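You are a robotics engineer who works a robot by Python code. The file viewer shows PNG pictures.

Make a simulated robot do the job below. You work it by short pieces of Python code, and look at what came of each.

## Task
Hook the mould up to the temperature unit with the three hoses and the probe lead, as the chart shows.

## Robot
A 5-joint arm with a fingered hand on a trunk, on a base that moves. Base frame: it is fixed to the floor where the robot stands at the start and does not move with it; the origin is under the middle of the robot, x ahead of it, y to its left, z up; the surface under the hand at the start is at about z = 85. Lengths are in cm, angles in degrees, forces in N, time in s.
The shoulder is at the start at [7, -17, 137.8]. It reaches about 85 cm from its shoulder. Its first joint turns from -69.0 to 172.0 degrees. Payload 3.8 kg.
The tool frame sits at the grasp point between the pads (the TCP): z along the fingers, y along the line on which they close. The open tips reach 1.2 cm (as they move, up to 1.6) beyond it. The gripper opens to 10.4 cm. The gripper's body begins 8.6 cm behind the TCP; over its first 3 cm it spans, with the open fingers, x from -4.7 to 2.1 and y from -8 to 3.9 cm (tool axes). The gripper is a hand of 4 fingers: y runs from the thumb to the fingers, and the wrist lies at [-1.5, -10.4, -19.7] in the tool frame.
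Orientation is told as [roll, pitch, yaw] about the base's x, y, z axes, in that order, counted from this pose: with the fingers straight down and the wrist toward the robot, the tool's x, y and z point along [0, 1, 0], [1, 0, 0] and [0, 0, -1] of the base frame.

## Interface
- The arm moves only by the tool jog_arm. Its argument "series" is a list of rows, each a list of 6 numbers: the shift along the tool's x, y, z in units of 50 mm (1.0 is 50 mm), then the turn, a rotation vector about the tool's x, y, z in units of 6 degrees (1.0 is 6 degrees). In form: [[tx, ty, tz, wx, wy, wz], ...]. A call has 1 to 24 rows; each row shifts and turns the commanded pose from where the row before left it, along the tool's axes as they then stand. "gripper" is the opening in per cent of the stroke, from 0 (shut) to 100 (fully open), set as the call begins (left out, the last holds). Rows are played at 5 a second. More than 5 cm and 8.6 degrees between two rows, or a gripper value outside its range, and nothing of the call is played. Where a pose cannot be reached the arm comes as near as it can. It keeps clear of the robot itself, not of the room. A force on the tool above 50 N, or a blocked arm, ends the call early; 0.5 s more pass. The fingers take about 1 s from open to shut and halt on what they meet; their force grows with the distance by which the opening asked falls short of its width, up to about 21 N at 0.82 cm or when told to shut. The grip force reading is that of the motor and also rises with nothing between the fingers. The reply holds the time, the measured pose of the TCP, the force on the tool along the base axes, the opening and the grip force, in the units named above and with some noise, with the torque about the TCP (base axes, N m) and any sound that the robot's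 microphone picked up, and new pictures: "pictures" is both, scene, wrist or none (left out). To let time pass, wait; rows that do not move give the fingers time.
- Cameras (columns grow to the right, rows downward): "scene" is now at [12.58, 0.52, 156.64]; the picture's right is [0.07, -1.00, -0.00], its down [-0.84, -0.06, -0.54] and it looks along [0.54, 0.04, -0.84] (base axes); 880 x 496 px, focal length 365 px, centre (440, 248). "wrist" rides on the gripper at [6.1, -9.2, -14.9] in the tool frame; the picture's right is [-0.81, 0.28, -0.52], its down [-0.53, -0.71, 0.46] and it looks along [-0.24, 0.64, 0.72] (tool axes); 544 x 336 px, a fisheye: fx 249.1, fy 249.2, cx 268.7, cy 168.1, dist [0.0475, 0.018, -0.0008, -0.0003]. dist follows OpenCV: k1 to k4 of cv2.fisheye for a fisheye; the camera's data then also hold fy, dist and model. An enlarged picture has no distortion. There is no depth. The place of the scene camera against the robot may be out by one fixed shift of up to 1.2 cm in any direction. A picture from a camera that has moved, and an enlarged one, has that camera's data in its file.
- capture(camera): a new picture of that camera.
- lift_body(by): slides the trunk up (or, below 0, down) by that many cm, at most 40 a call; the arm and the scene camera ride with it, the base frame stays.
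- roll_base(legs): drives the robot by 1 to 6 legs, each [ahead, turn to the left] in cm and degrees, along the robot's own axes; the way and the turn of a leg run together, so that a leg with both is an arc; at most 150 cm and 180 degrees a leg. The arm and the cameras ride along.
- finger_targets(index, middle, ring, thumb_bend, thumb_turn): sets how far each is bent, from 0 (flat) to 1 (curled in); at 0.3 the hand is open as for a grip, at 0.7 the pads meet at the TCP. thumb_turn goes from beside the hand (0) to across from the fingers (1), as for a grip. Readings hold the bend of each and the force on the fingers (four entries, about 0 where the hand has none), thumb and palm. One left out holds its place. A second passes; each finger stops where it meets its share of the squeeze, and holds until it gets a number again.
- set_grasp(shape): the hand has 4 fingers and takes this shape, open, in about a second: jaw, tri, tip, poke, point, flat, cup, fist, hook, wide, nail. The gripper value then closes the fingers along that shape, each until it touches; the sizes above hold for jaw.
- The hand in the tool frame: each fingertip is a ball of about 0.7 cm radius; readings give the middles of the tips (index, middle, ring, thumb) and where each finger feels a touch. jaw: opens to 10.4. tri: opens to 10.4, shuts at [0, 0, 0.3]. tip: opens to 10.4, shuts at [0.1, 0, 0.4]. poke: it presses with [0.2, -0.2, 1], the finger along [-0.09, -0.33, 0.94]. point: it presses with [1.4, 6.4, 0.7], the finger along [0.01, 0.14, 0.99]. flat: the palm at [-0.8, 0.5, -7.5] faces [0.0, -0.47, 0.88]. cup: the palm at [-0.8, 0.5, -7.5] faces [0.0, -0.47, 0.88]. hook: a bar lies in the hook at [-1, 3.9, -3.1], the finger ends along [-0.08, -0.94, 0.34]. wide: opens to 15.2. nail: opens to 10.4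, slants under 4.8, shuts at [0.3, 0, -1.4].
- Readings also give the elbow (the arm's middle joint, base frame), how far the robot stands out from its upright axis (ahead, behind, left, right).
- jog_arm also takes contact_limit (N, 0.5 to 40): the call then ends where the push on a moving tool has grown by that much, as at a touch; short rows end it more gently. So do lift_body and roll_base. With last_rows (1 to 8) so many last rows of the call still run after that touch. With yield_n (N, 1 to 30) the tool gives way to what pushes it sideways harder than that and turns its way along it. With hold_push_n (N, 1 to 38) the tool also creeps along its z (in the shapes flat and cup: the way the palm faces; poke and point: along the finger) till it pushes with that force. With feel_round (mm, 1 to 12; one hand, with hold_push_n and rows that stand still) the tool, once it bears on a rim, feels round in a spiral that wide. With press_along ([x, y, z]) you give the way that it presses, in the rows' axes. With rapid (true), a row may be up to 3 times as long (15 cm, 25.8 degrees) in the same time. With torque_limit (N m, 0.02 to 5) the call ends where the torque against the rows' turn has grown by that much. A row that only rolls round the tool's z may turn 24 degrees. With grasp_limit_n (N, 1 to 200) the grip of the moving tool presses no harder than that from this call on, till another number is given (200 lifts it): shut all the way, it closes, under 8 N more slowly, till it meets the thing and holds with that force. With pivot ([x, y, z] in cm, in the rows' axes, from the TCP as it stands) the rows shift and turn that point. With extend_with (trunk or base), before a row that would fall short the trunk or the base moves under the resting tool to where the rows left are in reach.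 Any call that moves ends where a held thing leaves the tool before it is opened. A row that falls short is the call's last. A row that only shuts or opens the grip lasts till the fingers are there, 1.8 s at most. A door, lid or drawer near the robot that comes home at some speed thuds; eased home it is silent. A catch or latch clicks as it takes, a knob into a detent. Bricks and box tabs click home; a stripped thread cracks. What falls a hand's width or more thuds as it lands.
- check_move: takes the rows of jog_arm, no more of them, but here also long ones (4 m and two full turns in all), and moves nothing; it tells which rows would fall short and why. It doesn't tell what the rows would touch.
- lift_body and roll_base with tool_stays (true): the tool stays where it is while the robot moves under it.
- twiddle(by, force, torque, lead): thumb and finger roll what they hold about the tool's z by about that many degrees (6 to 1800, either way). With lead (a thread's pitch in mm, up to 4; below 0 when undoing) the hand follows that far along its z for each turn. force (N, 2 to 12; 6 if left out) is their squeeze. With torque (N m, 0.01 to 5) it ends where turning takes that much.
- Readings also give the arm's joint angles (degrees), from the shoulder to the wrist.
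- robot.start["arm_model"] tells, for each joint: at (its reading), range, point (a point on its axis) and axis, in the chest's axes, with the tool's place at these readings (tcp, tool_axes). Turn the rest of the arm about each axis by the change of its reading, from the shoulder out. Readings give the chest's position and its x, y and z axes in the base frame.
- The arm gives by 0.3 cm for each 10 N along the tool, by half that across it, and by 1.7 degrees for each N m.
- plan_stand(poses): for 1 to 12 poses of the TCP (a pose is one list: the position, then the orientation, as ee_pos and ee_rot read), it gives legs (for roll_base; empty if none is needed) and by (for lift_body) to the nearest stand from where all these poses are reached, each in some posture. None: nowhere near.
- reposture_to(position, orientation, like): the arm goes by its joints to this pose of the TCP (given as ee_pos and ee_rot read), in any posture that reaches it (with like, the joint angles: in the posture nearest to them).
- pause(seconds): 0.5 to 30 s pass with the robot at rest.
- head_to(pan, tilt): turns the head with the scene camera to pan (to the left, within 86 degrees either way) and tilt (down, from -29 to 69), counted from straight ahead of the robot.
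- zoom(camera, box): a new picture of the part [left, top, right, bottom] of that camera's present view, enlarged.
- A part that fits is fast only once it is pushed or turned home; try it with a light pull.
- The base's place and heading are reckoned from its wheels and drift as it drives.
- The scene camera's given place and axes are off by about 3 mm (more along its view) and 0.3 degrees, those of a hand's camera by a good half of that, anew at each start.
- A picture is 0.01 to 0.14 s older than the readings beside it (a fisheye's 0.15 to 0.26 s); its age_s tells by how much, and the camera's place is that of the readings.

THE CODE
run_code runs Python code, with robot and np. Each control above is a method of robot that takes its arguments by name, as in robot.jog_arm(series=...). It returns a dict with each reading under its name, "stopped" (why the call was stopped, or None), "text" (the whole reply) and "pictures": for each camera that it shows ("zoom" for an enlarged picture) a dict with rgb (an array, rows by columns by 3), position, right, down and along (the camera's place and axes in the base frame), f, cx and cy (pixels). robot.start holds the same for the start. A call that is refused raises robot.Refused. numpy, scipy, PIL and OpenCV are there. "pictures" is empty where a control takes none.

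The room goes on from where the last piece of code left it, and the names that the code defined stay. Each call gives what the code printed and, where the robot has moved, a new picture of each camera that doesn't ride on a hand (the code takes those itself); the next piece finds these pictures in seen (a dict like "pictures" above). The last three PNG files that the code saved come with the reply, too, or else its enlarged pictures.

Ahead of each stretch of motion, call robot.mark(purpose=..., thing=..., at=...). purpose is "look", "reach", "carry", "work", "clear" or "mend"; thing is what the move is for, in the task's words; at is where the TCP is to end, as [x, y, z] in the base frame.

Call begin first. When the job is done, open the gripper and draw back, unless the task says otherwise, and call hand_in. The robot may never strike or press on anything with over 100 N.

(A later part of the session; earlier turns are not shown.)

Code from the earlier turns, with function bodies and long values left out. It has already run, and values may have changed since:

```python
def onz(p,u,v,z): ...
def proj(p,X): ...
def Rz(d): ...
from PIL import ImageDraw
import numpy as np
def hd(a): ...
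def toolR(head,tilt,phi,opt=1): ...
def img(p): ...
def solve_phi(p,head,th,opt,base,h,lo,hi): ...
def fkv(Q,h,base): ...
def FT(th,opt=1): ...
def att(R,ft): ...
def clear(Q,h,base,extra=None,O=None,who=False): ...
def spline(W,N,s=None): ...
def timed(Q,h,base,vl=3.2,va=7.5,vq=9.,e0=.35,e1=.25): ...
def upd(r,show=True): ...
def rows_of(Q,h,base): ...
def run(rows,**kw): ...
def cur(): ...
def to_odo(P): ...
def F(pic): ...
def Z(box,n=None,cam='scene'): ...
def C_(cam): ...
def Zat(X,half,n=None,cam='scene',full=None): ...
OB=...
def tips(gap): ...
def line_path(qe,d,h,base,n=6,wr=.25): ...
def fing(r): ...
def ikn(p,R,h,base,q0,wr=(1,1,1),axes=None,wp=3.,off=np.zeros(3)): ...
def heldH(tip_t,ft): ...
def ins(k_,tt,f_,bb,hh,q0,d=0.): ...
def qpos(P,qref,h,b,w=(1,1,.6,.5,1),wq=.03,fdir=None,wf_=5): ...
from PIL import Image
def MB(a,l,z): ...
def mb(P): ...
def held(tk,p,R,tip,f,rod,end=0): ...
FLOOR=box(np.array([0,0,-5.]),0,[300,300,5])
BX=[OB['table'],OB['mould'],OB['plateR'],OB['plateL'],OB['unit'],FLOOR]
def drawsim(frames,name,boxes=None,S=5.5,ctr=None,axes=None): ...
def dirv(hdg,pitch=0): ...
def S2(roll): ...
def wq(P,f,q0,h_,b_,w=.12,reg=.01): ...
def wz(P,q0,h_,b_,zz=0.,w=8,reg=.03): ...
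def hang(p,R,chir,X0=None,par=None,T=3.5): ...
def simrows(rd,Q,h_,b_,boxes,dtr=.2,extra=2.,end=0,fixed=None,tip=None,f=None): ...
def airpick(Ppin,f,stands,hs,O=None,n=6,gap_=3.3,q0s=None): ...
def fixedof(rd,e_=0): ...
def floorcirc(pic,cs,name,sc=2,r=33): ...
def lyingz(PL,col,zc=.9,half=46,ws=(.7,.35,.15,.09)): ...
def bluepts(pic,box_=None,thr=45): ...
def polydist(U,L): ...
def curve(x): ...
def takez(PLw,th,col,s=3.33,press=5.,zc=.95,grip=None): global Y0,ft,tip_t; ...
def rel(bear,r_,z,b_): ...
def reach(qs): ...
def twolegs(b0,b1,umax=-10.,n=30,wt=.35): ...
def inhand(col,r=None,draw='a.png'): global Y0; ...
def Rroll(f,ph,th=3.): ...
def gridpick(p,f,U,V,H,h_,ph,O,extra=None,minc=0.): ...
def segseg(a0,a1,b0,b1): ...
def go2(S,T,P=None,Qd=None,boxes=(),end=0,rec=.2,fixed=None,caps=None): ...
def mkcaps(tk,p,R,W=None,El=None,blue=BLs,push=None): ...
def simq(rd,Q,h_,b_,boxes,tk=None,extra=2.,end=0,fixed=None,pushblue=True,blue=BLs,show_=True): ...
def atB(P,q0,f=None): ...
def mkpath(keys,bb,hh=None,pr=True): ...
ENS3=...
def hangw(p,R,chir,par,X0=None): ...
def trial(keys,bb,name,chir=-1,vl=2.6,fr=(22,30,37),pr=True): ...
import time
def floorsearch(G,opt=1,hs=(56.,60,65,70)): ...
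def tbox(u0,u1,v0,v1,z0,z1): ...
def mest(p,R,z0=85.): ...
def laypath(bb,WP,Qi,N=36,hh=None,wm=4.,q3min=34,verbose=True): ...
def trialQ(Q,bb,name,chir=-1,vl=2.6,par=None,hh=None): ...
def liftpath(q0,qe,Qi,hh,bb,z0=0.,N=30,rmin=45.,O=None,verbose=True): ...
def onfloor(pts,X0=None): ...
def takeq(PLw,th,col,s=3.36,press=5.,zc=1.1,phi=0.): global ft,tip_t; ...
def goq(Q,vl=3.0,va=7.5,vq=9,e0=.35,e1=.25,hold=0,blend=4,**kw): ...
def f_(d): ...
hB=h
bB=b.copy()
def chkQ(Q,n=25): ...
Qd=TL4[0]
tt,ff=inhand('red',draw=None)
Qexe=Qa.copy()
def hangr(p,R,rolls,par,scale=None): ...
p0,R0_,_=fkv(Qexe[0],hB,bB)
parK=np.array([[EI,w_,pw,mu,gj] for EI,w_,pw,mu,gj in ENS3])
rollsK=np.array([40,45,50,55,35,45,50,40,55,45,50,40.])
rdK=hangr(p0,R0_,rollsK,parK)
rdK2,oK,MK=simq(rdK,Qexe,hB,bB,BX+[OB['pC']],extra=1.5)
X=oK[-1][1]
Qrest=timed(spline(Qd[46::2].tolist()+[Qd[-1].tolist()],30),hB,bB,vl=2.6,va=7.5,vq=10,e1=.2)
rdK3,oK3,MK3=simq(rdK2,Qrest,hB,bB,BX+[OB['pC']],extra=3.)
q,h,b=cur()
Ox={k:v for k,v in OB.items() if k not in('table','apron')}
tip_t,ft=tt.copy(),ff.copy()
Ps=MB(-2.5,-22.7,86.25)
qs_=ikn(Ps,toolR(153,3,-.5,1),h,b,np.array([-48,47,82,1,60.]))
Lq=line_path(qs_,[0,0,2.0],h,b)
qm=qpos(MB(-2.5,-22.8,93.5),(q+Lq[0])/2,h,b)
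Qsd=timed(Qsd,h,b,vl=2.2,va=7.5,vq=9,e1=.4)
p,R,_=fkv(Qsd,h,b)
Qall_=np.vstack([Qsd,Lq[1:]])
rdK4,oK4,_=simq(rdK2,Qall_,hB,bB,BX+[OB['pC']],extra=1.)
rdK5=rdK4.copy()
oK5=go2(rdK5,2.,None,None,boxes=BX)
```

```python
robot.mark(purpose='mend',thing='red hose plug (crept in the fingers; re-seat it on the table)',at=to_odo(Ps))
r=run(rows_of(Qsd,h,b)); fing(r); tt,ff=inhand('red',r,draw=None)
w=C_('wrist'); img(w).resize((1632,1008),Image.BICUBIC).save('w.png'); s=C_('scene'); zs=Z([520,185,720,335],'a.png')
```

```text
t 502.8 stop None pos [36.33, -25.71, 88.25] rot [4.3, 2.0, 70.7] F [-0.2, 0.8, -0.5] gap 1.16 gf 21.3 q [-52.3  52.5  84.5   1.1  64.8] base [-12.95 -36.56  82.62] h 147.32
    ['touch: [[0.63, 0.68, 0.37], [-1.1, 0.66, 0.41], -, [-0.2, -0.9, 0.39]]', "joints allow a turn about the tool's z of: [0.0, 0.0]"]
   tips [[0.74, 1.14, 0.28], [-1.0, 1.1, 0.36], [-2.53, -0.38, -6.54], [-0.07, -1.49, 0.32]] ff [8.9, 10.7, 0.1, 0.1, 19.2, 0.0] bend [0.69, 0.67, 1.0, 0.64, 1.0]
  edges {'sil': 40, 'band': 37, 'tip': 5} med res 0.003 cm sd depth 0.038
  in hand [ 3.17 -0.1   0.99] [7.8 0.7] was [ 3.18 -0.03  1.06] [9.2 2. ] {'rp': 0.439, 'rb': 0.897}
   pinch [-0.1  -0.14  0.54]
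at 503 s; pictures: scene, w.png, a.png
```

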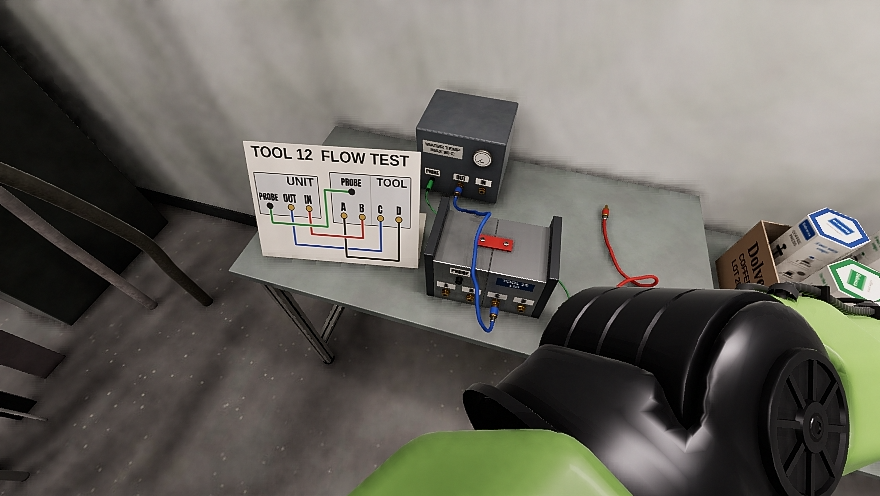

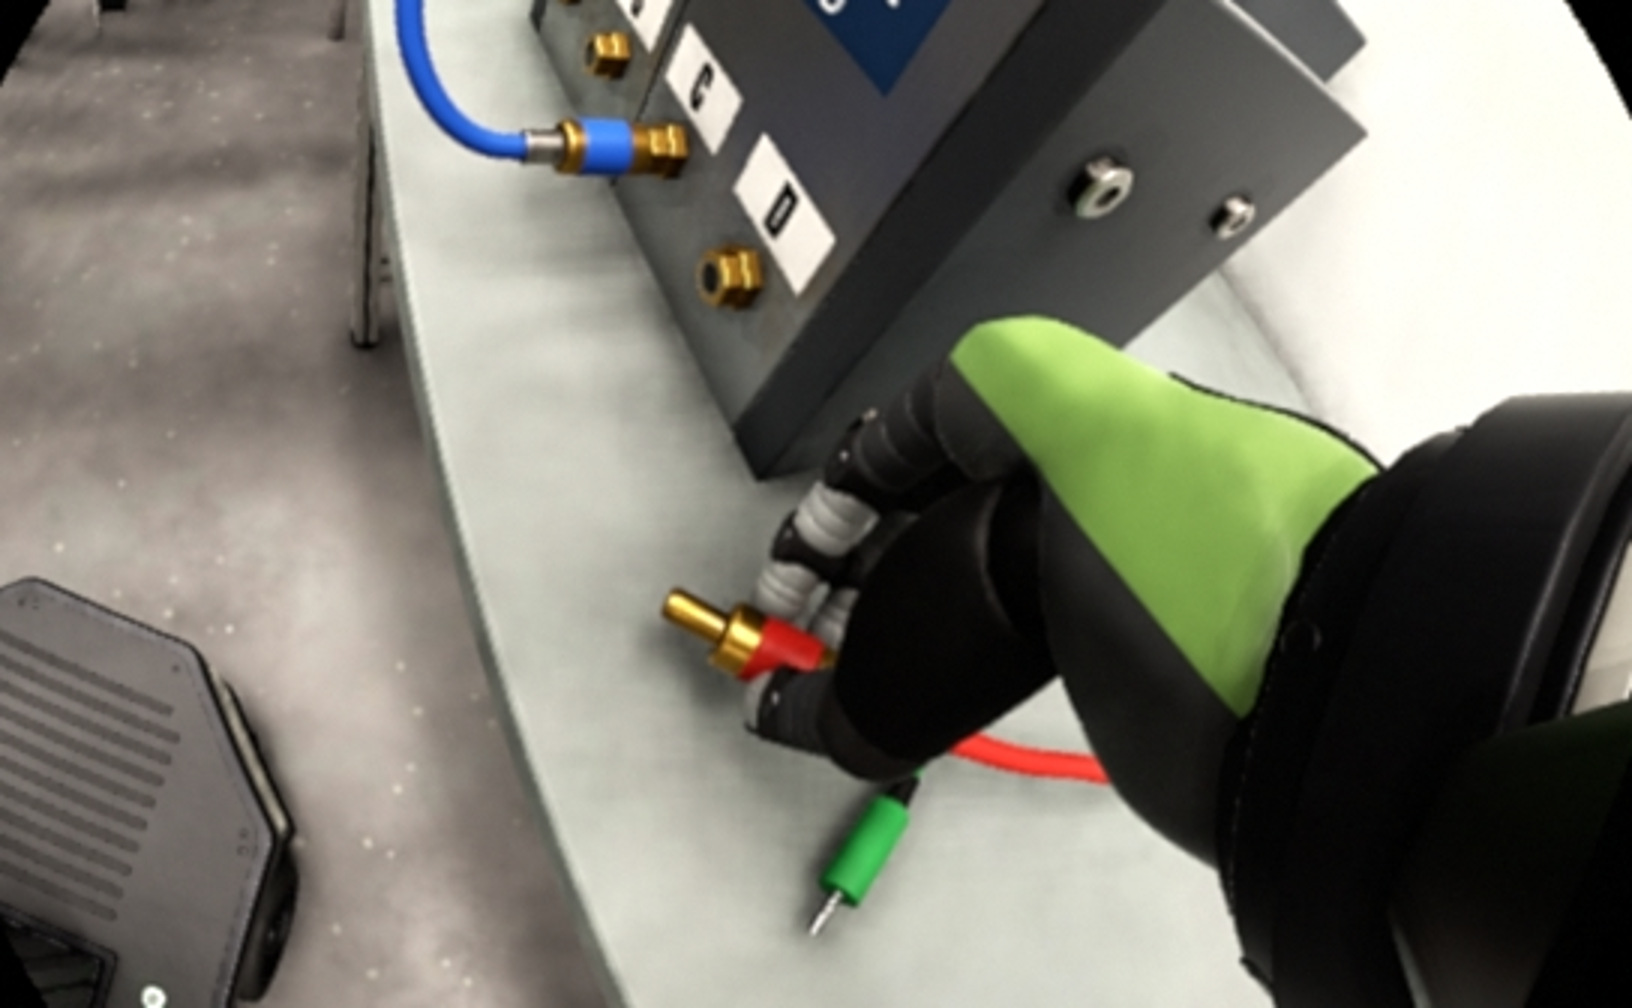

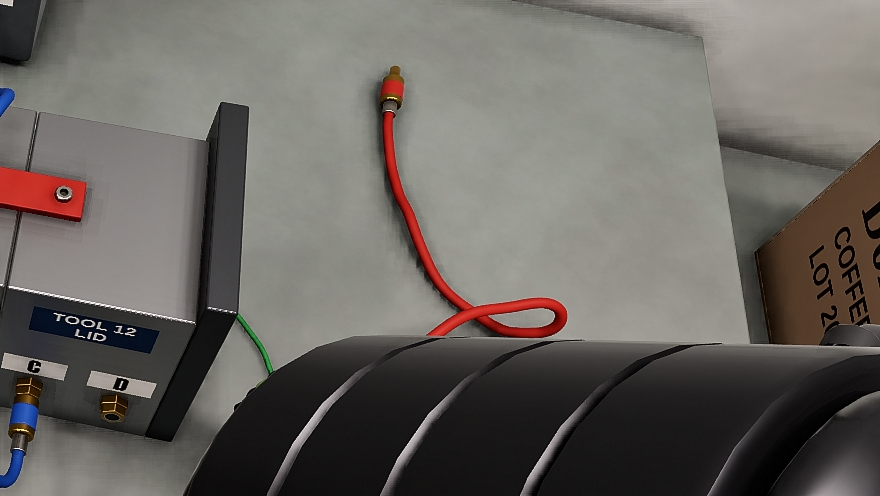

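```python
tip_t,ft=tt.copy(),ff.copy(); zs2_=Z([598,250,678,296],'b.png')
PXs=[(396,68),(389,112),(388,150),(397,190),(412,225),(428,265),(450,295),(478,315),(505,329),(535,333),(557,326),(562,313),(548,303),(520,305),(490,310),(462,318),(435,333)]
for px in PXs: print(px,[mb(onz(F(zs),*px,z_))[:2].round(1) for z_ in (85.5,88,91)])
for px in ((1105,772),(1030,762),(960,745)): print(px,[mb(onz(F(w),px[0]/3,px[1]/3,z_))[:2].round(1) for z_ in (85.5,87,89)])
q,h,b=cur(); p,R,_=fkv(q,h,b); print(mb(p+R@(tip_t-5.8*ft)))
```

```text
(396, 68) [array([ 42.2, -33.6]), array([ 39.7, -32.7]), array([ 36.6, -31.5])]
(389, 112) [array([ 36.8, -32.9]), array([ 34.4, -32. ]), array([ 31.6, -30.8])]
(388, 150) [array([ 32.4, -32.7]), array([ 30.2, -31.8]), array([ 27.6, -30.7])]
(397, 190) [array([ 28.3, -33.4]), array([ 26.2, -32.4]), array([ 23.7, -31.2])]
(412, 225) [array([ 24.9, -34.5]), array([ 22.9, -33.5]), array([ 20.6, -32.3])]
(428, 265) [array([ 21.2, -35.6]), array([ 19.4, -34.5]), array([ 17.1, -33.3])]
(450, 295) [array([ 18.8, -37.1]), array([ 17. , -36.1]), array([ 14.8, -34.8])]
(478, 315) [array([ 17.4, -39.2]), array([ 15.6, -38. ]), array([ 13.5, -36.6])]
(505, 329) [array([ 16.6, -41.1]), array([ 14.9, -39.9]), array([ 12.8, -38.5])]
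(535, 333) [array([ 16.7, -43.3]), array([ 15., -42.]), array([ 12.9, -40.5])]
(557, 326) [array([ 17.8, -45. ]), array([ 16. , -43.7]), array([ 13.9, -42.1])]
(562, 313) [array([ 19.1, -45.5]), array([ 17.3, -44.2]), array([ 15.1, -42.6])]
(548, 303) [array([ 19.8, -44.5]), array([ 17.9, -43.2]), array([ 15.8, -41.7])]
(520, 305) [array([ 19.1, -42.4]), array([ 17.3, -41.2]), array([ 15.1, -39.7])]
(490, 310) [array([ 18.1, -40.1]), array([ 16.3, -38.9]), array([ 14.2, -37.5])]
(462, 318) [array([ 16.8, -37.9]), array([ 15.1, -36.8]), array([ 13. , -35.5])]
(435, 333) [array([ 15. , -35.9]), array([ 13.3, -34.8]), array([ 11.3, -33.6])]
(1105, 772) [array([  8.8, -31.3]), array([  7.1, -30.8]), array([  4.8, -30. ])]
(1030, 762) [array([  5.7, -29.3]), array([  4.2, -28.9]), array([  2.3, -28.4])]
(960, 745) [array([  3.3, -27.5]), array([  2.1, -27.2]), array([  0.4, -27. ])]
[ -0.76 -24.92  87.83]
at 503 s; pictures: b.png
```

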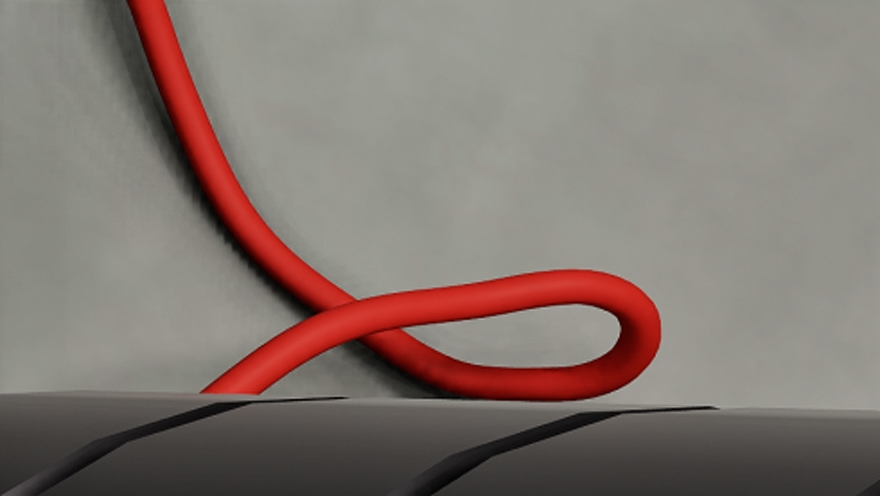

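```python
tipn,ftn=np.array([3.3,-.12,.5]),FT(3)
qe,ph,_=ins('B',tipn,ftn,bB,hB,[6,21,76,-99,133],d=-1.5)
def lead(keys,q0,vl=2.4):
    KQ=[q0]
    for P_,f_,w_ in keys: KQ.append(wq(MB(*P_),f_,KQ[-1],hB,bB,w=w_,reg=.004))
    return KQ
keysA=[((-3,-22.3,88.6),dirv(150,3),.1),((-7,-17,90.5),dirv(135,6),.08),((-12,-10,91.5),dirv(116,6),.08),((-13.8,-3.5,91.5),dirv(92,5),.1),((-12.2,1.8,91.2),dirv(66,3),.12),((-8.2,3.6,90.4),dirv(36,1),.15),((-5.8,1.8,89.9),dirv(25),.15)]
KQ=lead(keysA,qs_)+[qe]
for x in KQ: p,R,k=fkv(x,hB,bB); print(x.round(0),mb(p).round(1),att(R,ftn),clear(x,hB,bB,heldH(tipn,ftn),who=True))
Qb=timed(spline(KQ,40),hB,bB,vl=2.4,va=7.5,vq=10,e1=.2); print(len(Qb))
rdA,oA,MA=simq(rdK5,Qb,hB,bB,BX+[OB['pC']],extra=4.); n=len(Qb)
drawsim([oA[int(n*x)] for x in (.35,.55,.75)]+[oA[-1]],'a.png',ctr=(8,-18,90),S=6)
```

```text
[-48.  47.  80.   3.  59.] [ -2.5 -22.7  86.3] [153.1   0.2  -0.2] {'table': (-0.1, (21,)), 'mould': (3.8, (11,)), 'plateR': (2.0, (11,)), 'sD': (5.7, (11,)), 'apron': (3.0, (21,))}
[-53.  53.  87.  -2.  70.] [ -3.  -22.3  88.6] [150.    3.    3.5] {'table': (2.2, (17,)), 'mould': (3.6, (11,)), 'plateR': (1.9, (11,)), 'sD': (5.4, (11,)), 'apron': (5.3, (17,))}
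[-54.  51. 104. -24.  82.] [ -7.  -17.   90.5] [135.1   6.1   7.9] {'table': (4.0, (17,)), 'mould': (3.4, (12,)), 'plateR': (3.2, (8,)), 'sD': (3.3, (11,))}
[-45.  34. 117. -52.  81.] [-12.  -10.   91.5] [116.1   6.2  11.6] {'table': (5.9, (17,)), 'pC': (3.8, (11,)), 'blue1': (2.2, (11,)), 'blue2': (5.8, (7,))}
[-32.  20. 118. -76.  88.] [-13.8  -3.5  91.5] [92.   5.1 19.8] {'pC': (4.4, (11,)), 'blue1': (-0.7, (7,)), 'blue2': (2.4, (7,))}
[-19.  13. 112. -90. 107.] [-12.2   1.8  91.2] [66.   3.  25.3] {'table': (5.7, (11,)), 'pC': (4.9, (11,)), 'blue1': (-1.3, (14,)), 'blue2': (0.6, (14,))}
[ -9.  12. 101. -99. 133.] [-8.2  3.6 90.4] [36.   1.  23.7] {'table': (3.8, (16,)), 'sA': (5.0, (19,)), 'sB': (5.5, (11,)), 'sMP': (6.0, (7,)), 'pC': (3.9, (11,)), 'blue1': (-0.7, (14,)), 'blue2': (-0.5, (14,))}
[  -4.   14.   95. -104.  142.] [-5.8  1.8 89.9] [25.   0.  17.8] {'table': (3.3, (17,)), 'mould': (4.0, (19,)), 'plateL': (3.9, (5,)), 'sA': (3.8, (19,)), 'sB': (2.7, (19,)), 'sC': (4.5, (11,)), 'sMP': (3.9, (9,)), 'pC': (1.6, (11,)), 'blue1': (-1.9, (14,)), 'blue2': (-1.7, (4,)), 'blue3': (4.1, (5,))}
[  -4.   16.   93. -106.  143.] [-4.8 -0.2 89.8] [22.9 -0.  14.3] {'table': (3.2, (17,)), 'mould': (3.1, (19,)), 'plateL': (3.9, (5,)), 'sA': (5.0, (19,)), 'sB': (1.5, (19,)), 'sC': (3.2, (11,)), 'sMP': (2.9, (9,)), 'pC': (-0.1, (11,)), 'blue1': (-2.4, (12,)), 'blue2': (-2.8, (4,)), 'blue3': (2.6, (5,))}
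25
  pitch min [ 0.4 -0.3  0.5  0.4  0.3  0.3  0.3  0.3  0.1  0.2  0.1  0.2] max [ 1.2 10.1  7.7  1.4  1.2  1.3  1.3  1.1  1.1  0.9  1.1  1. ] last [ 1.2 10.1  5.6  1.4  1.1  1.2  1.3  1.   1.   0.9  1.1  1. ] | yaw max [1.8 1.9 8.1 2.4 2.1 2.5 2.6 2.4 2.8 2.7 2.7 3. ] last [-1.1 -1.2 -1.7 -1.5 -1.3 -1.6 -1.6 -1.5 -1.8 -1.7 -1.8 -1.9]
  other plug [((11, -21, 86), 6, 0), ((-11, 3, 37), -158, -76), ((-12, -6, 40), -64, -79), ((10, -21, 86), 8, 0), ((14, -22, 86), 2, 0), ((14, -22, 86), 5, 0), ((13, -21, 86), 5, 0), ((16, -23, 86), 3, 0), ((13, -22, 86), 7, 0), ((19, -24, 86), -2, 0), ((16, -22, 86), 5, 0), ((17, -23, 86), 3, 0)]
at 503 s; pictures: a.png
```

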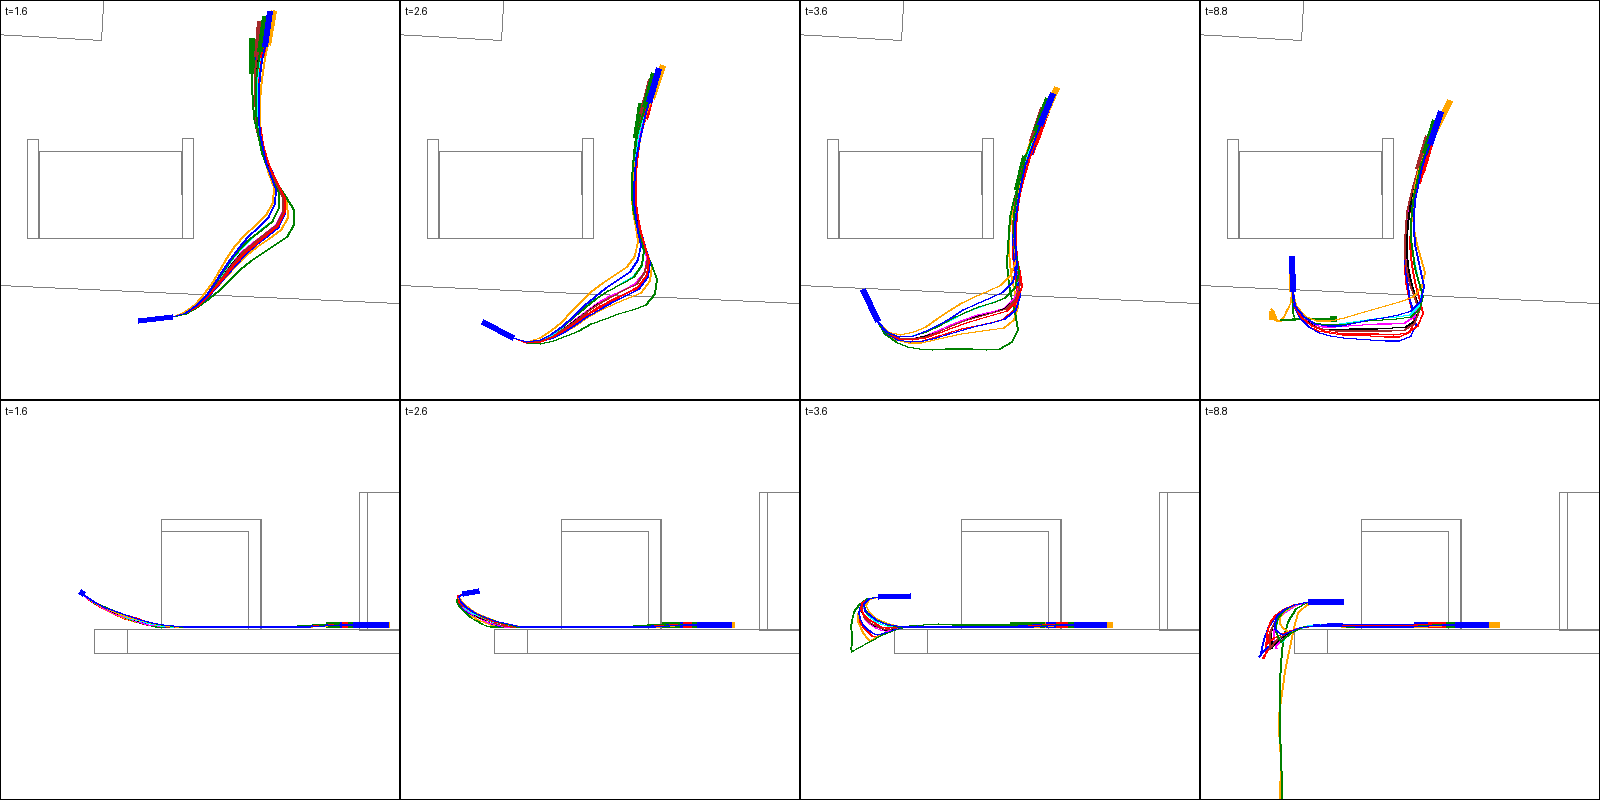

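```python
tipn,ftn=np.array([3.25,-.12,.7]),FT(5)
g_=np.random.default_rng(5); nC=72
parC=np.c_[g_.uniform(5,13,nC),g_.uniform(.0062,.009,nC),g_.uniform(.24,.33,nC),g_.uniform(.15,.6,nC),np.exp(g_.uniform(np.log(.4),np.log(2.),nC))]; rollC=g_.uniform(-30,100,nC); scC=g_.uniform(.95,1.25,nC)
t0=time.time(); rdC=hangr(p0,R0_,rollC,parC,scale=scC); print(time.time()-t0)
import io,contextlib
def quiet(f,*a,**k):
    with contextlib.redirect_stdout(io.StringIO()): return f(*a,**k)
rdC1,oC1,MC1=quiet(simq,rdC,Qexe,hB,bB,BX+[OB['pC']],extra=1.); print(time.time()-t0)
rdC2,oC2,MC2=quiet(simq,rdC1,Qsd,hB,bB,BX+[OB['pC']],extra=1.); print(time.time()-t0)
def imgerr(X,pic,pts):
    U=proj(F(pic),X.reshape(-1,3)).reshape(len(X),-1,2); Uf=np.concatenate([U[:,:-1]*(1-t)+U[:,1:]*t for t in (0,.25,.5,.75)]+[U[:,-1:]],1); return np.sqrt((np.linalg.norm(Uf[:,:,None]-np.array(pts)[None,None],axis=-1).min(1)**2).mean(1))
X2=oC2[-1][1]; eC=imgerr(X2,zs,PXs)/13.
for j in np.argsort(eC)[:14]: print(j,eC[j].round(2),parC[j].round(4),rollC[j].round(0),scC[j].round(2),'knee',[mb(X2[j][i]).round(0).tolist() for i in (9,12,15)],'My',MC1[:,j,1].min().round(1),MC1[:,j,1].max().round(1))
im=img(zs); d=ImageDraw.Draw(im)
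for j,c in zip(np.argsort(eC)[:6],('cyan','yellow','blue','magenta','white','lime')): d.line([tuple(u) for u in proj(F(zs),X2[j])],fill=c,width=1)
im.save('a.png')
```

```text
12.386198043823242
64.030597448349
80.02128887176514
65 1.89 [10.54  0.01  0.33  0.38  0.93] 21.0 1.08 knee [[15.0, -36.0, 89.0], [18.0, -41.0, 89.0], [21.0, -37.0, 86.0]] My -0.4 1.5
14 2.12 [12.18  0.01  0.28  0.32  0.73] 38.0 1.25 knee [[12.0, -39.0, 89.0], [16.0, -44.0, 88.0], [20.0, -40.0, 86.0]] My -1.1 1.2
53 2.22 [12.61  0.01  0.26  0.35  1.7 ] -2.0 1.06 knee [[14.0, -37.0, 86.0], [15.0, -42.0, 86.0], [17.0, -37.0, 86.0]] My -0.2 1.7
28 2.35 [11.98  0.01  0.26  0.2   1.79] -27.0 0.95 knee [[13.0, -38.0, 86.0], [13.0, -44.0, 86.0], [15.0, -39.0, 86.0]] My -0.1 1.6
71 2.4 [11.38  0.01  0.32  0.55  0.65] 94.0 1.08 knee [[12.0, -39.0, 86.0], [18.0, -43.0, 86.0], [24.0, -38.0, 86.0]] My -0.4 1.5
37 2.51 [7.53 0.01 0.26 0.26 0.63] 46.0 0.98 knee [[13.0, -38.0, 86.0], [19.0, -42.0, 86.0], [25.0, -39.0, 86.0]] My -0.1 1.4
17 2.58 [8.94 0.01 0.29 0.27 0.52] 67.0 1.18 knee [[13.0, -39.0, 86.0], [18.0, -42.0, 86.0], [25.0, -39.0, 86.0]] My -0.1 1.3
67 2.59 [8.01 0.01 0.26 0.21 1.31] -16.0 1.12 knee [[13.0, -38.0, 86.0], [13.0, -44.0, 86.0], [14.0, -38.0, 86.0]] My -0.1 1.4
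60 2.62 [10.47  0.01  0.24  0.41  0.68] 92.0 1.05 knee [[11.0, -40.0, 86.0], [17.0, -44.0, 86.0], [22.0, -40.0, 86.0]] My -0.6 1.2
27 2.68 [12.16  0.01  0.3   0.58  0.41] 95.0 1.21 knee [[12.0, -39.0, 86.0], [19.0, -42.0, 86.0], [25.0, -39.0, 86.0]] My -0.1 1.3
46 2.71 [9.05 0.01 0.29 0.24 0.61] 77.0 1.2 knee [[11.0, -40.0, 86.0], [16.0, -45.0, 86.0], [22.0, -41.0, 86.0]] My -0.4 1.1
55 2.75 [12.49  0.01  0.27  0.32  0.59] 79.0 1.09 knee [[12.0, -39.0, 86.0], [17.0, -43.0, 86.0], [23.0, -40.0, 86.0]] My -0.6 2.1
69 2.76 [6.55 0.01 0.32 0.36 0.56] 57.0 1.16 knee [[14.0, -37.0, 86.0], [20.0, -40.0, 86.0], [25.0, -36.0, 86.0]] My -0.1 1.1
18 2.94 [10.41  0.01  0.28  0.25  0.54] 87.0 1.13 knee [[11.0, -40.0, 86.0], [17.0, -44.0, 86.0], [23.0, -41.0, 86.0]] My -0.2 1.5
at 503 s; pictures: a.png
```

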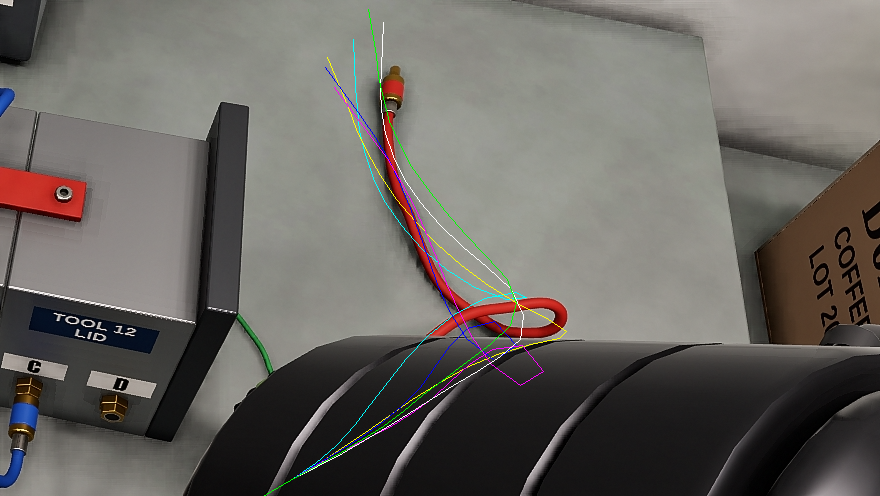

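```python
g_=np.random.default_rng(6); nC=84
parD=np.c_[g_.uniform(5,12,nC),g_.uniform(.0065,.009,nC),g_.uniform(.24,.33,nC),g_.uniform(.2,.8,nC),np.exp(g_.uniform(np.log(1.1),np.log(4.),nC))]; rollD=g_.uniform(-40,50,nC); scD=g_.uniform(.9,1.2,nC)
t0=time.time(); rdD=hangr(p0,R0_,rollD,parD,scale=scD); print(rdD.dt,rdD.k.shape,rdD.J.shape)
rdD1,oD1,MD1=quiet(simq,rdD,Qexe,hB,bB,BX+[OB['pC']],extra=1.)
rdD2,oD2,MD2=quiet(simq,rdD1,Qsd,hB,bB,BX+[OB['pC']],extra=1.); print(time.time()-t0)
X2=oD2[-1][1]; eD=np.nan_to_num(imgerr(X2,zs,PXs)/13.,nan=99); print((eD==99).sum())
for j in np.argsort(eD)[:16]: print(j,eD[j].round(2),np.round(parD[j]*[1,1000,1,1,1],2),rollD[j].round(0),scD[j].round(2),'knee',[mb(X2[j][i]).round(0).tolist() for i in (9,12,15)],'My',MD1[:,j,1].min().round(1),MD1[:,j,1].max().round(1),'Mx',MD2[-1,j,0].round(1))
im=img(zs); d=ImageDraw.Draw(im)
for j,c in zip(np.argsort(eD)[:6],('cyan','yellow','blue','magenta','white','lime')): d.line([tuple(u) for u in proj(F(zs),X2[j])],fill=c,width=1)
im.save('a.png')
```

```text
0.0004 (84, 23) (84, 24)
84.94223308563232
0
49 2.25 [8.06 7.38 0.28 0.27 1.97] 14.0 0.94 knee [[14.0, -37.0, 86.0], [15.0, -42.0, 86.0], [17.0, -37.0, 86.0]] My -0.1 1.4 Mx 0.1
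6 2.32 [9.72 6.89 0.32 0.24 1.48] -0.0 1.1 knee [[13.0, -38.0, 86.0], [14.0, -43.0, 86.0], [15.0, -38.0, 86.0]] My -0.1 1.4 Mx 0.0
19 2.69 [8.03 7.25 0.28 0.3  3.13] -32.0 1.17 knee [[14.0, -36.0, 86.0], [15.0, -38.0, 86.0], [17.0, -36.0, 86.0]] My -0.1 1.2 Mx -0.1
64 2.71 [9.58 7.12 0.27 0.38 3.8 ] -4.0 0.95 knee [[14.0, -37.0, 86.0], [15.0, -39.0, 86.0], [16.0, -37.0, 86.0]] My -0.1 1.3 Mx -0.0
62 2.85 [11.08  7.07  0.33  0.56  3.36] 8.0 1.08 knee [[15.0, -36.0, 86.0], [16.0, -38.0, 86.0], [17.0, -36.0, 86.0]] My -0.5 1.4 Mx 0.1
18 2.92 [10.95  6.96  0.26  0.44  1.83] -11.0 1.07 knee [[15.0, -35.0, 86.0], [17.0, -39.0, 86.0], [19.0, -35.0, 86.0]] My -0.2 1.3 Mx -0.1
3 2.99 [7.62 7.73 0.32 0.31 3.48] -9.0 1.06 knee [[15.0, -36.0, 86.0], [16.0, -37.0, 86.0], [17.0, -36.0, 86.0]] My -0.1 1.3 Mx -0.0
27 3.01 [11.06  8.92  0.27  0.23  3.61] -13.0 1.0 knee [[13.0, -38.0, 86.0], [14.0, -40.0, 86.0], [15.0, -38.0, 86.0]] My -0.1 1.6 Mx -0.1
39 3.07 [7.53 8.68 0.26 0.24 3.38] 13.0 1.16 knee [[14.0, -36.0, 86.0], [16.0, -37.0, 86.0], [18.0, -36.0, 86.0]] My -0.1 1.4 Mx 0.1
34 3.12 [8.18 7.87 0.28 0.46 3.38] 11.0 1.05 knee [[15.0, -36.0, 86.0], [16.0, -38.0, 86.0], [17.0, -36.0, 86.0]] My -0.2 1.3 Mx 0.1
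53 3.34 [11.82  8.74  0.29  0.51  1.8 ] -0.0 1.05 knee [[15.0, -35.0, 86.0], [17.0, -39.0, 86.0], [19.0, -34.0, 86.0]] My -0.3 1.5 Mx 0.0
23 3.46 [8.48 8.23 0.29 0.53 3.07] -39.0 1.16 knee [[15.0, -35.0, 86.0], [16.0, -37.0, 86.0], [17.0, -35.0, 86.0]] My -0.1 1.5 Mx -0.2
80 3.64 [10.79  8.74  0.26  0.68  2.78] -17.0 1.15 knee [[15.0, -36.0, 86.0], [15.0, -38.0, 86.0], [15.0, -36.0, 86.0]] My -0.7 1.6 Mx -0.1
74 3.66 [7.78 8.17 0.29 0.23 3.92] -15.0 1.03 knee [[15.0, -35.0, 86.0], [17.0, -36.0, 86.0], [19.0, -35.0, 86.0]] My -0.1 1.3 Mx -0.1
25 3.71 [8.78 6.81 0.25 0.74 1.49] -0.0 1.01 knee [[16.0, -34.0, 86.0], [17.0, -39.0, 86.0], [17.0, -34.0, 86.0]] My -0.3 1.4 Mx 0.0
31 3.73 [7.23 7.94 0.32 0.44 3.26] -9.0 1.12 knee [[15.0, -35.0, 86.0], [17.0, -36.0, 86.0], [18.0, -34.0, 86.0]] My -0.1 1.3 Mx -0.0
at 503 s; pictures: a.png
```

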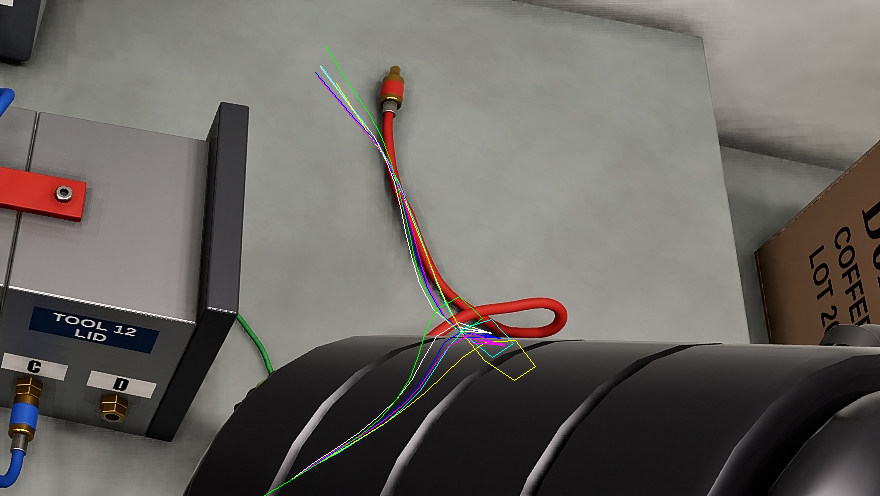

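```python
def hangg(p,R,rolls,par,gj,X0=None):
    rd=hang(p,R,-1,X0=X0,par=par,T=2.0); a=-2*np.arctan2(rd.q0c[3],rd.q0c[0]); ro=np.radians(rolls)[:,None]
    rd.q0c=np.stack([np.cos(a/2),0*a,np.sin(ro)*np.sin(a/2),-np.cos(ro)*np.sin(a/2)]); rd.k=np.stack([rd.k*np.array(gj)[:,None],rd.k,rd.k]); tk=np.array([0,1.])
    P_,Q_=held(tk,np.repeat(p[None],2,0),np.repeat(R[None],2,0),tipn,ftn,rd)
    for k in range(14): go2(rd,.25,P_,Q_,boxes=[FLOOR]); rd.v*=.3
    rd.v*=0; rd.t=0; return rd
g_=np.random.default_rng(7); nC=84
parD=np.c_[g_.uniform(5,12,nC),g_.uniform(.0065,.009,nC),g_.uniform(.24,.33,nC),g_.uniform(.2,.8,nC),g_.uniform(.9,1.12,nC)]; rollD=g_.uniform(-30,60,nC); gjD=np.exp(g_.uniform(np.log(.6),np.log(4.),nC))
t0=time.time(); rdD=hangg(p0,R0_,rollD,parD,gjD)
rdD1,oD1,MD1=quiet(simq,rdD,Qexe,hB,bB,BX+[OB['pC']],extra=1.)
rdD2,oD2,MD2=quiet(simq,rdD1,Qsd,hB,bB,BX+[OB['pC']],extra=1.); print(time.time()-t0)
X2=oD2[-1][1]; eD=np.nan_to_num(imgerr(X2,zs,PXs)/13.,nan=99); print((eD==99).sum())
for j in np.argsort(eD)[:16]: print(j,eD[j].round(2),np.round(parD[j]*[1,1000,1,1,1],2),rollD[j].round(0),gjD[j].round(2),'knee',[mb(X2[j][i]).round(0).tolist() for i in (9,12,15)],'My',MD1[:,j,1].min().round(1),MD1[:,j,1].max().round(1),'Mx',MD2[-1,j,0].round(1))
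im=img(zs); d=ImageDraw.Draw(im)
for j,c in zip(np.argsort(eD)[:6],('cyan','yellow','blue','magenta','white','lime')): d.line([tuple(u) for u in proj(F(zs),X2[j])],fill=c,width=1)
im.save('a.png')
```

```text
84.26087927818298
0
1 1.51 [11.28  8.1   0.33  0.35  0.91] 39.0 1.43 knee [[13.0, -37.0, 89.0], [17.0, -43.0, 88.0], [22.0, -39.0, 86.0]] My -0.4 1.3 Mx -0.8
49 1.86 [11.1   7.18  0.31  0.31  1.  ] 34.0 0.78 knee [[13.0, -38.0, 88.0], [16.0, -44.0, 88.0], [21.0, -40.0, 86.0]] My -0.8 1.3 Mx -0.5
33 1.93 [6.35 6.84 0.3  0.31 0.94] 31.0 1.1 knee [[13.0, -37.0, 87.0], [18.0, -42.0, 87.0], [23.0, -37.0, 86.0]] My -0.1 1.1 Mx -0.5
8 2.33 [10.58  7.67  0.31  0.25  0.91] 35.0 0.67 knee [[13.0, -38.0, 86.0], [17.0, -44.0, 86.0], [23.0, -40.0, 86.0]] My -0.7 1.3 Mx -0.5
34 2.33 [9.84 7.55 0.29 0.36 0.93] 28.0 2.58 knee [[15.0, -34.0, 90.0], [17.0, -40.0, 89.0], [20.0, -36.0, 86.0]] My -0.2 1.1 Mx -0.5
5 2.52 [11.11  7.1   0.26  0.65  0.97] 56.0 1.09 knee [[14.0, -36.0, 88.0], [19.0, -41.0, 87.0], [23.0, -36.0, 86.0]] My -0.6 1.3 Mx -0.6
62 2.68 [9.74 6.67 0.27 0.43 1.1 ] 9.0 0.85 knee [[14.0, -37.0, 86.0], [13.0, -42.0, 86.0], [14.0, -36.0, 86.0]] My -0.5 1.3 Mx 0.1
69 3.07 [6.51 8.29 0.26 0.29 1.11] 50.0 3.27 knee [[14.0, -37.0, 86.0], [13.0, -42.0, 86.0], [13.0, -36.0, 86.0]] My -0.4 1.1 Mx 0.6
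26 3.23 [8.26 8.41 0.25 0.67 0.96] 38.0 0.98 knee [[15.0, -36.0, 86.0], [20.0, -40.0, 87.0], [25.0, -34.0, 86.0]] My -0.2 1.4 Mx -0.6
38 3.28 [10.81  8.48  0.31  0.28  0.95] 37.0 1.95 knee [[14.0, -36.0, 86.0], [13.0, -42.0, 86.0], [13.0, -36.0, 86.0]] My -0.4 1.3 Mx 0.5
14 3.35 [8.53 6.58 0.32 0.74 0.95] 54.0 0.96 knee [[15.0, -36.0, 86.0], [21.0, -39.0, 86.0], [25.0, -34.0, 86.0]] My -0.4 1.2 Mx -0.5
10 3.42 [7.12 7.31 0.31 0.28 1.1 ] 36.0 2.83 knee [[13.0, -38.0, 86.0], [11.0, -43.0, 86.0], [12.0, -37.0, 86.0]] My -0.3 1.1 Mx 0.4
47 3.5 [8.79 7.93 0.27 0.44 0.91] 41.0 2.02 knee [[15.0, -34.0, 88.0], [20.0, -39.0, 88.0], [24.0, -35.0, 86.0]] My -0.1 1.2 Mx -0.7
74 3.51 [5.92 7.01 0.28 0.26 1.05] 32.0 2.6 knee [[13.0, -38.0, 86.0], [11.0, -43.0, 86.0], [12.0, -37.0, 86.0]] My -0.2 1.0 Mx 0.3
29 3.73 [8.6  8.83 0.27 0.42 1.02] 43.0 2.59 knee [[16.0, -33.0, 89.0], [18.0, -38.0, 88.0], [20.0, -33.0, 86.0]] My -0.2 1.3 Mx -0.0
41 3.77 [11.16  7.07  0.24  0.59  1.01] 38.0 1.15 knee [[16.0, -34.0, 90.0], [19.0, -39.0, 89.0], [21.0, -34.0, 86.0]] My -0.5 1.3 Mx -0.3
at 503 s; pictures: a.png
```

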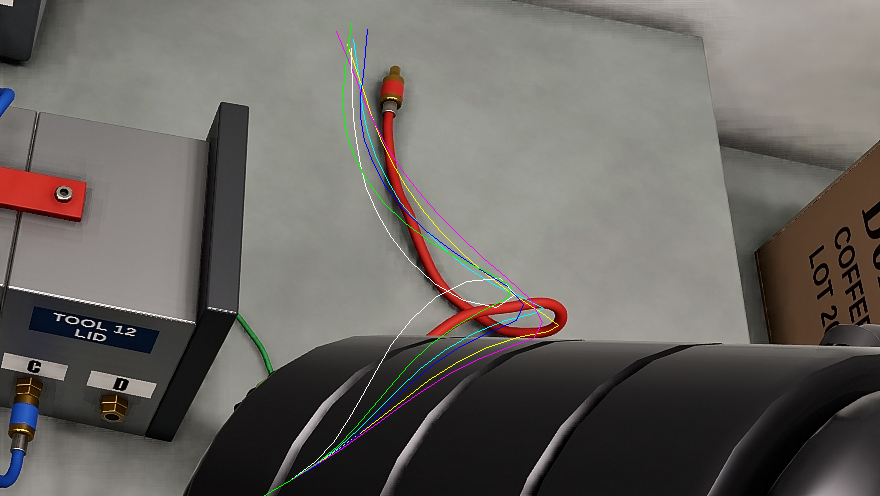

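```python
def subrod(rd,idx):
    m=rd.x.shape[1]; r2=rd.copy()
    for k_,v in vars(rd).items():
        if isinstance(v,np.ndarray) and m in v.shape: setattr(r2,k_,np.take(v,idx,axis=v.shape.index(m)).copy())
    return r2
print({k_:getattr(v,'shape',v) for k_,v in vars(rdD2).items()})
sel=np.argsort(eD)[:16]; rdS=subrod(rdD2,sel); print(np.round(parD[sel][:,3],2))
tipn,ftn=np.array([3.3,-.12,.5]),FT(3)
rdS1,oS1,_=simq(rdS,Lq,hB,bB,BX+[OB['pC']],extra=.6)
# let the twist out between the open fingers
hc=[(MB(-2.5,-22.7,86.)+s_*2.3*hd(153-90),Rz(153),np.array([1.5,.7,1.])) for s_ in (1,-1)]
rdS2=rdS1.copy(); oS2=go2(rdS2,3.,None,None,boxes=BX+hc); print('released',[(np.round(mb(x[0]),0).tolist(),int(np.degrees(np.arctan2(*(x[0]-x[1])[1::-1])))) for x in oS2[-1][1]])
drawsim([oS1[-1],oS2[3],oS2[7],oS2[-1]],'a.png',ctr=(15,-28,92),S=5.5)
```

```text
{'B': 84, 'dt': 0.0004, 'l': (24,), 'n': 24, 'x': (3, 84, 25), 'v': (3, 84, 25), 'q': (4, 84, 24), 'w': (3, 84, 24), 'q0c': (4, 84, 23), 'k': (3, 84, 23), 'W': (84, 25), 'm': (84, 25), 'mu': (84, 1), 'ks': (84, 1), 'J': (84, 24), 'kc': (84, 1), 'rad': (24,), 't': (), 'load': []}
[0.35 0.31 0.31 0.25 0.36 0.65 0.43 0.29 0.67 0.28 0.74 0.28 0.44 0.26 0.42 0.59]
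  pitch min [0.6 0.5 0.3 0.3 0.6 0.4 0.3 0.2 0.3 0.3 0.2 0.2 0.4 0.2 0.5 0.5] max [0.9 0.7 0.7 0.9 0.7 0.8 0.6 0.4 0.8 0.6 0.7 0.5 1.1 0.5 0.6 0.5] last [0.6 0.5 0.3 0.3 0.6 0.4 0.3 0.2 0.3 0.3 0.2 0.2 0.5 0.2 0.5 0.5] | yaw max [0.7 0.6 0.4 0.5 1.1 0.8 0.9 0.7 0.6 1.1 0.5 0.6 0.8 0.5 1.3 1.3] last [-0.7 -0.6 -0.4 -0.5 -1.1 -0.8 -0.9 -0.6 -0.6 -1.1 -0.5 -0.5 -0.8 -0.5 -1.3 -1.1]
  other plug [((38, -30, 86), 31, 0), ((38, -31, 86), 37, 0), ((40, -30, 86), 21, 0), ((39, -30, 86), 40, 0), ((37, -29, 86), 25, 0), ((40, -29, 86), 24, 0), ((32, -31, 86), 34, 0), ((31, -30, 86), 37, 0), ((42, -29, 86), 9, 0), ((31, -29, 86), 37, 0), ((42, -30, 86), 2, 0), ((29, -30, 86), 39, 0), ((42, -30, 86), 17, 0), ((29, -30, 86), 38, 0), ((38, -29, 86), 18, 0), ((39, -28, 86), 24, 0)]
released [([-5.0, -20.0, 86.0], 161), ([-5.0, -21.0, 86.0], 161), ([-5.0, -21.0, 86.0], 163), ([-5.0, -21.0, 86.0], 162), ([-5.0, -20.0, 86.0], 159), ([-5.0, -21.0, 86.0], 166), ([-5.0, -21.0, 86.0], 172), ([-5.0, -21.0, 86.0], 171), ([-5.0, -21.0, 86.0], 167), ([-5.0, -22.0, 86.0], 176), ([-5.0, -21.0, 86.0], 169), ([-5.0, -21.0, 86.0], 167), ([-5.0, -21.0, 86.0], 169), ([-5.0, -21.0, 86.0], 168), ([-5.0, -22.0, 86.0], 176), ([-5.0, -21.0, 86.0], 170)]
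at 503 s; pictures: a.png
```

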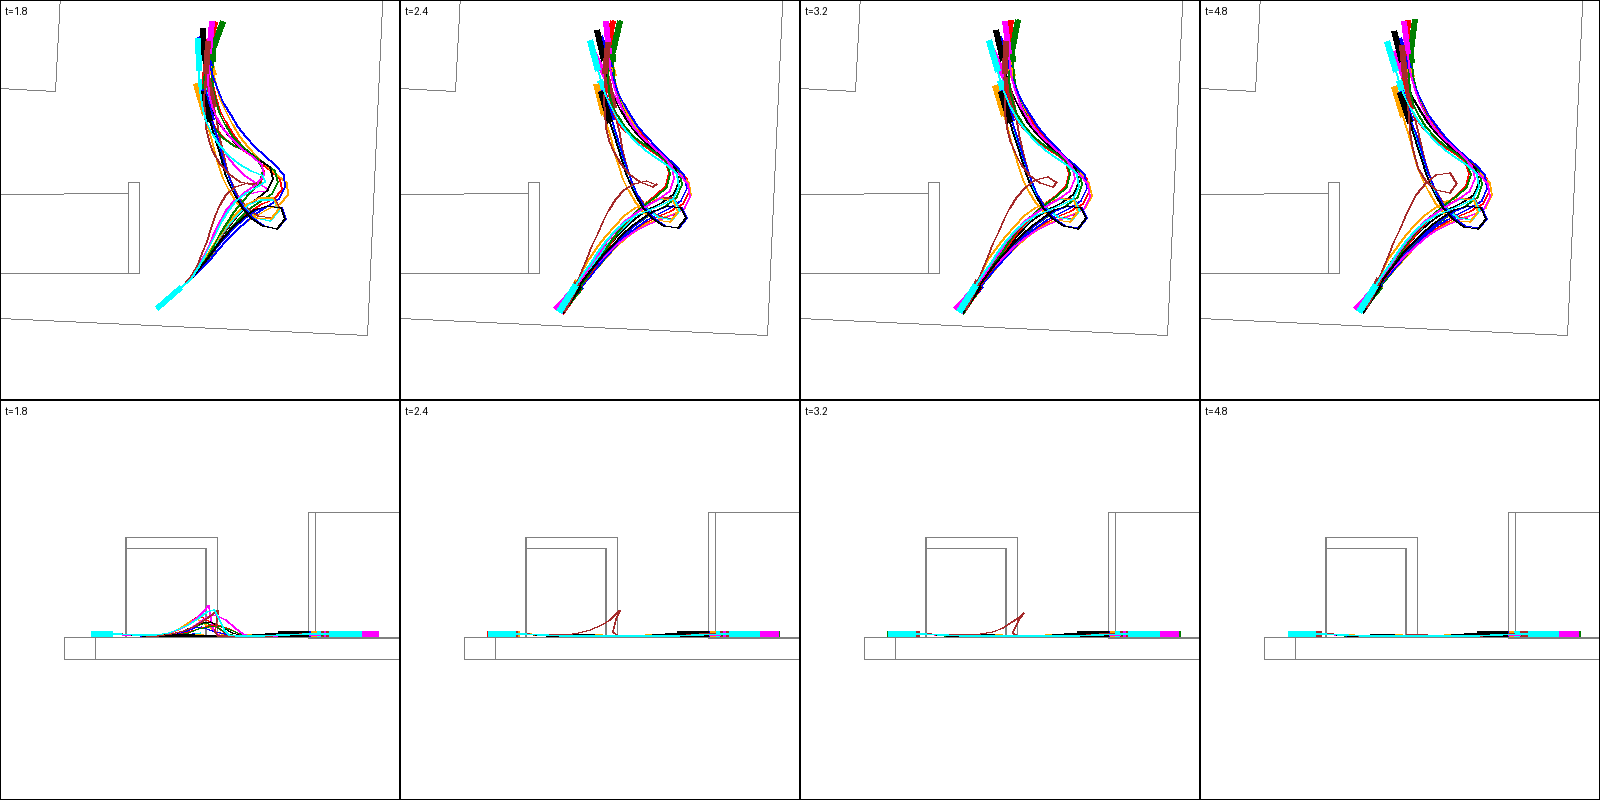

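```python
q,h,b=cur(); Q=[q]+[ikn(Ps+[0,0,dz],fkv(qs_,h,b)[1],h,b,qs_,wr=(.25,)*3) for dz in (1.3,.8,.5,.3,.15,0)]
r=run(rows_of(np.array(Q),h,b),contact_limit=2.5); fing(r); print(mb(fkv(*cur())[0]))
r=upd(robot.jog_arm(series=[[0]*6]*6,gripper=28)); fing(r)
w=C_('wrist'); q,h,b=cur(); p,R,_=fkv(q,h,b); z=Zat(p+R@[1,0,.4],60,'b.png','wrist',w); zs=Z([520,185,720,335],'a.png')
```

```text
t 504.5 stop stopped in row 6: the force on the tool changed by as much as was asked; the commanded pose now lies on the row's line, as far along as the tool got pos [36.14, -25.66, 86.6] rot [3.6, 0.2, 70.1] F [0.1, 0.8, 2.3] gap 1.2 gf 21.0 q [-48.9  47.9  81.1   2.5  59.9] base [-12.93 -36.49  82.62] h 147.4
    ['touch: [[0.72, 0.72, 0.35], [-1.07, 0.7, 0.45], -, [-0.22, -1.01, 0.35]]', "joints allow a turn about the tool's z of: [0.0, 0.0]", "stopped in row 6: the force on the tool changed by as much as was asked; the commanded pose now lies on the row's line, as far along as the tool got"]
   tips [[0.67, 1.12, 0.28], [-1.0, 1.1, 0.36], [-2.53, -0.38, -6.54], [-0.14, -1.54, 0.33]] ff [9.9, 10.3, 0.0, 0.0, 19.5, 0.1] bend [0.69, 0.67, 1.0, 0.64, 1.0]
[ -2.49 -22.61  86.62]
t 507.1 stop None pos [36.11, -25.67, 86.42] rot [3.3, 0.1, 70.1] F [0.0, 0.9, 0.6] gap 2.86 gf 0.1 q [-48.8  47.9  80.9   2.5  59.7] base [-12.9  -36.49  82.62] h 147.4
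    ['mean force: [0.19, -0.13, 0.39]', "joints allow a turn about the tool's z of: [0.0, 0.0]"]
   tips [[0.83, 2.06, 0.41], [-0.84, 2.14, 0.44], [-2.52, -0.67, -5.63], [-0.11, -2.31, 0.33]] ff [0.0, 0.0, 0.1, 0.0, 0.0, 0.1] bend [0.59, 0.59, 0.95, 0.59, 1.0]
at 507 s; pictures: scene, b.png, a.png
```

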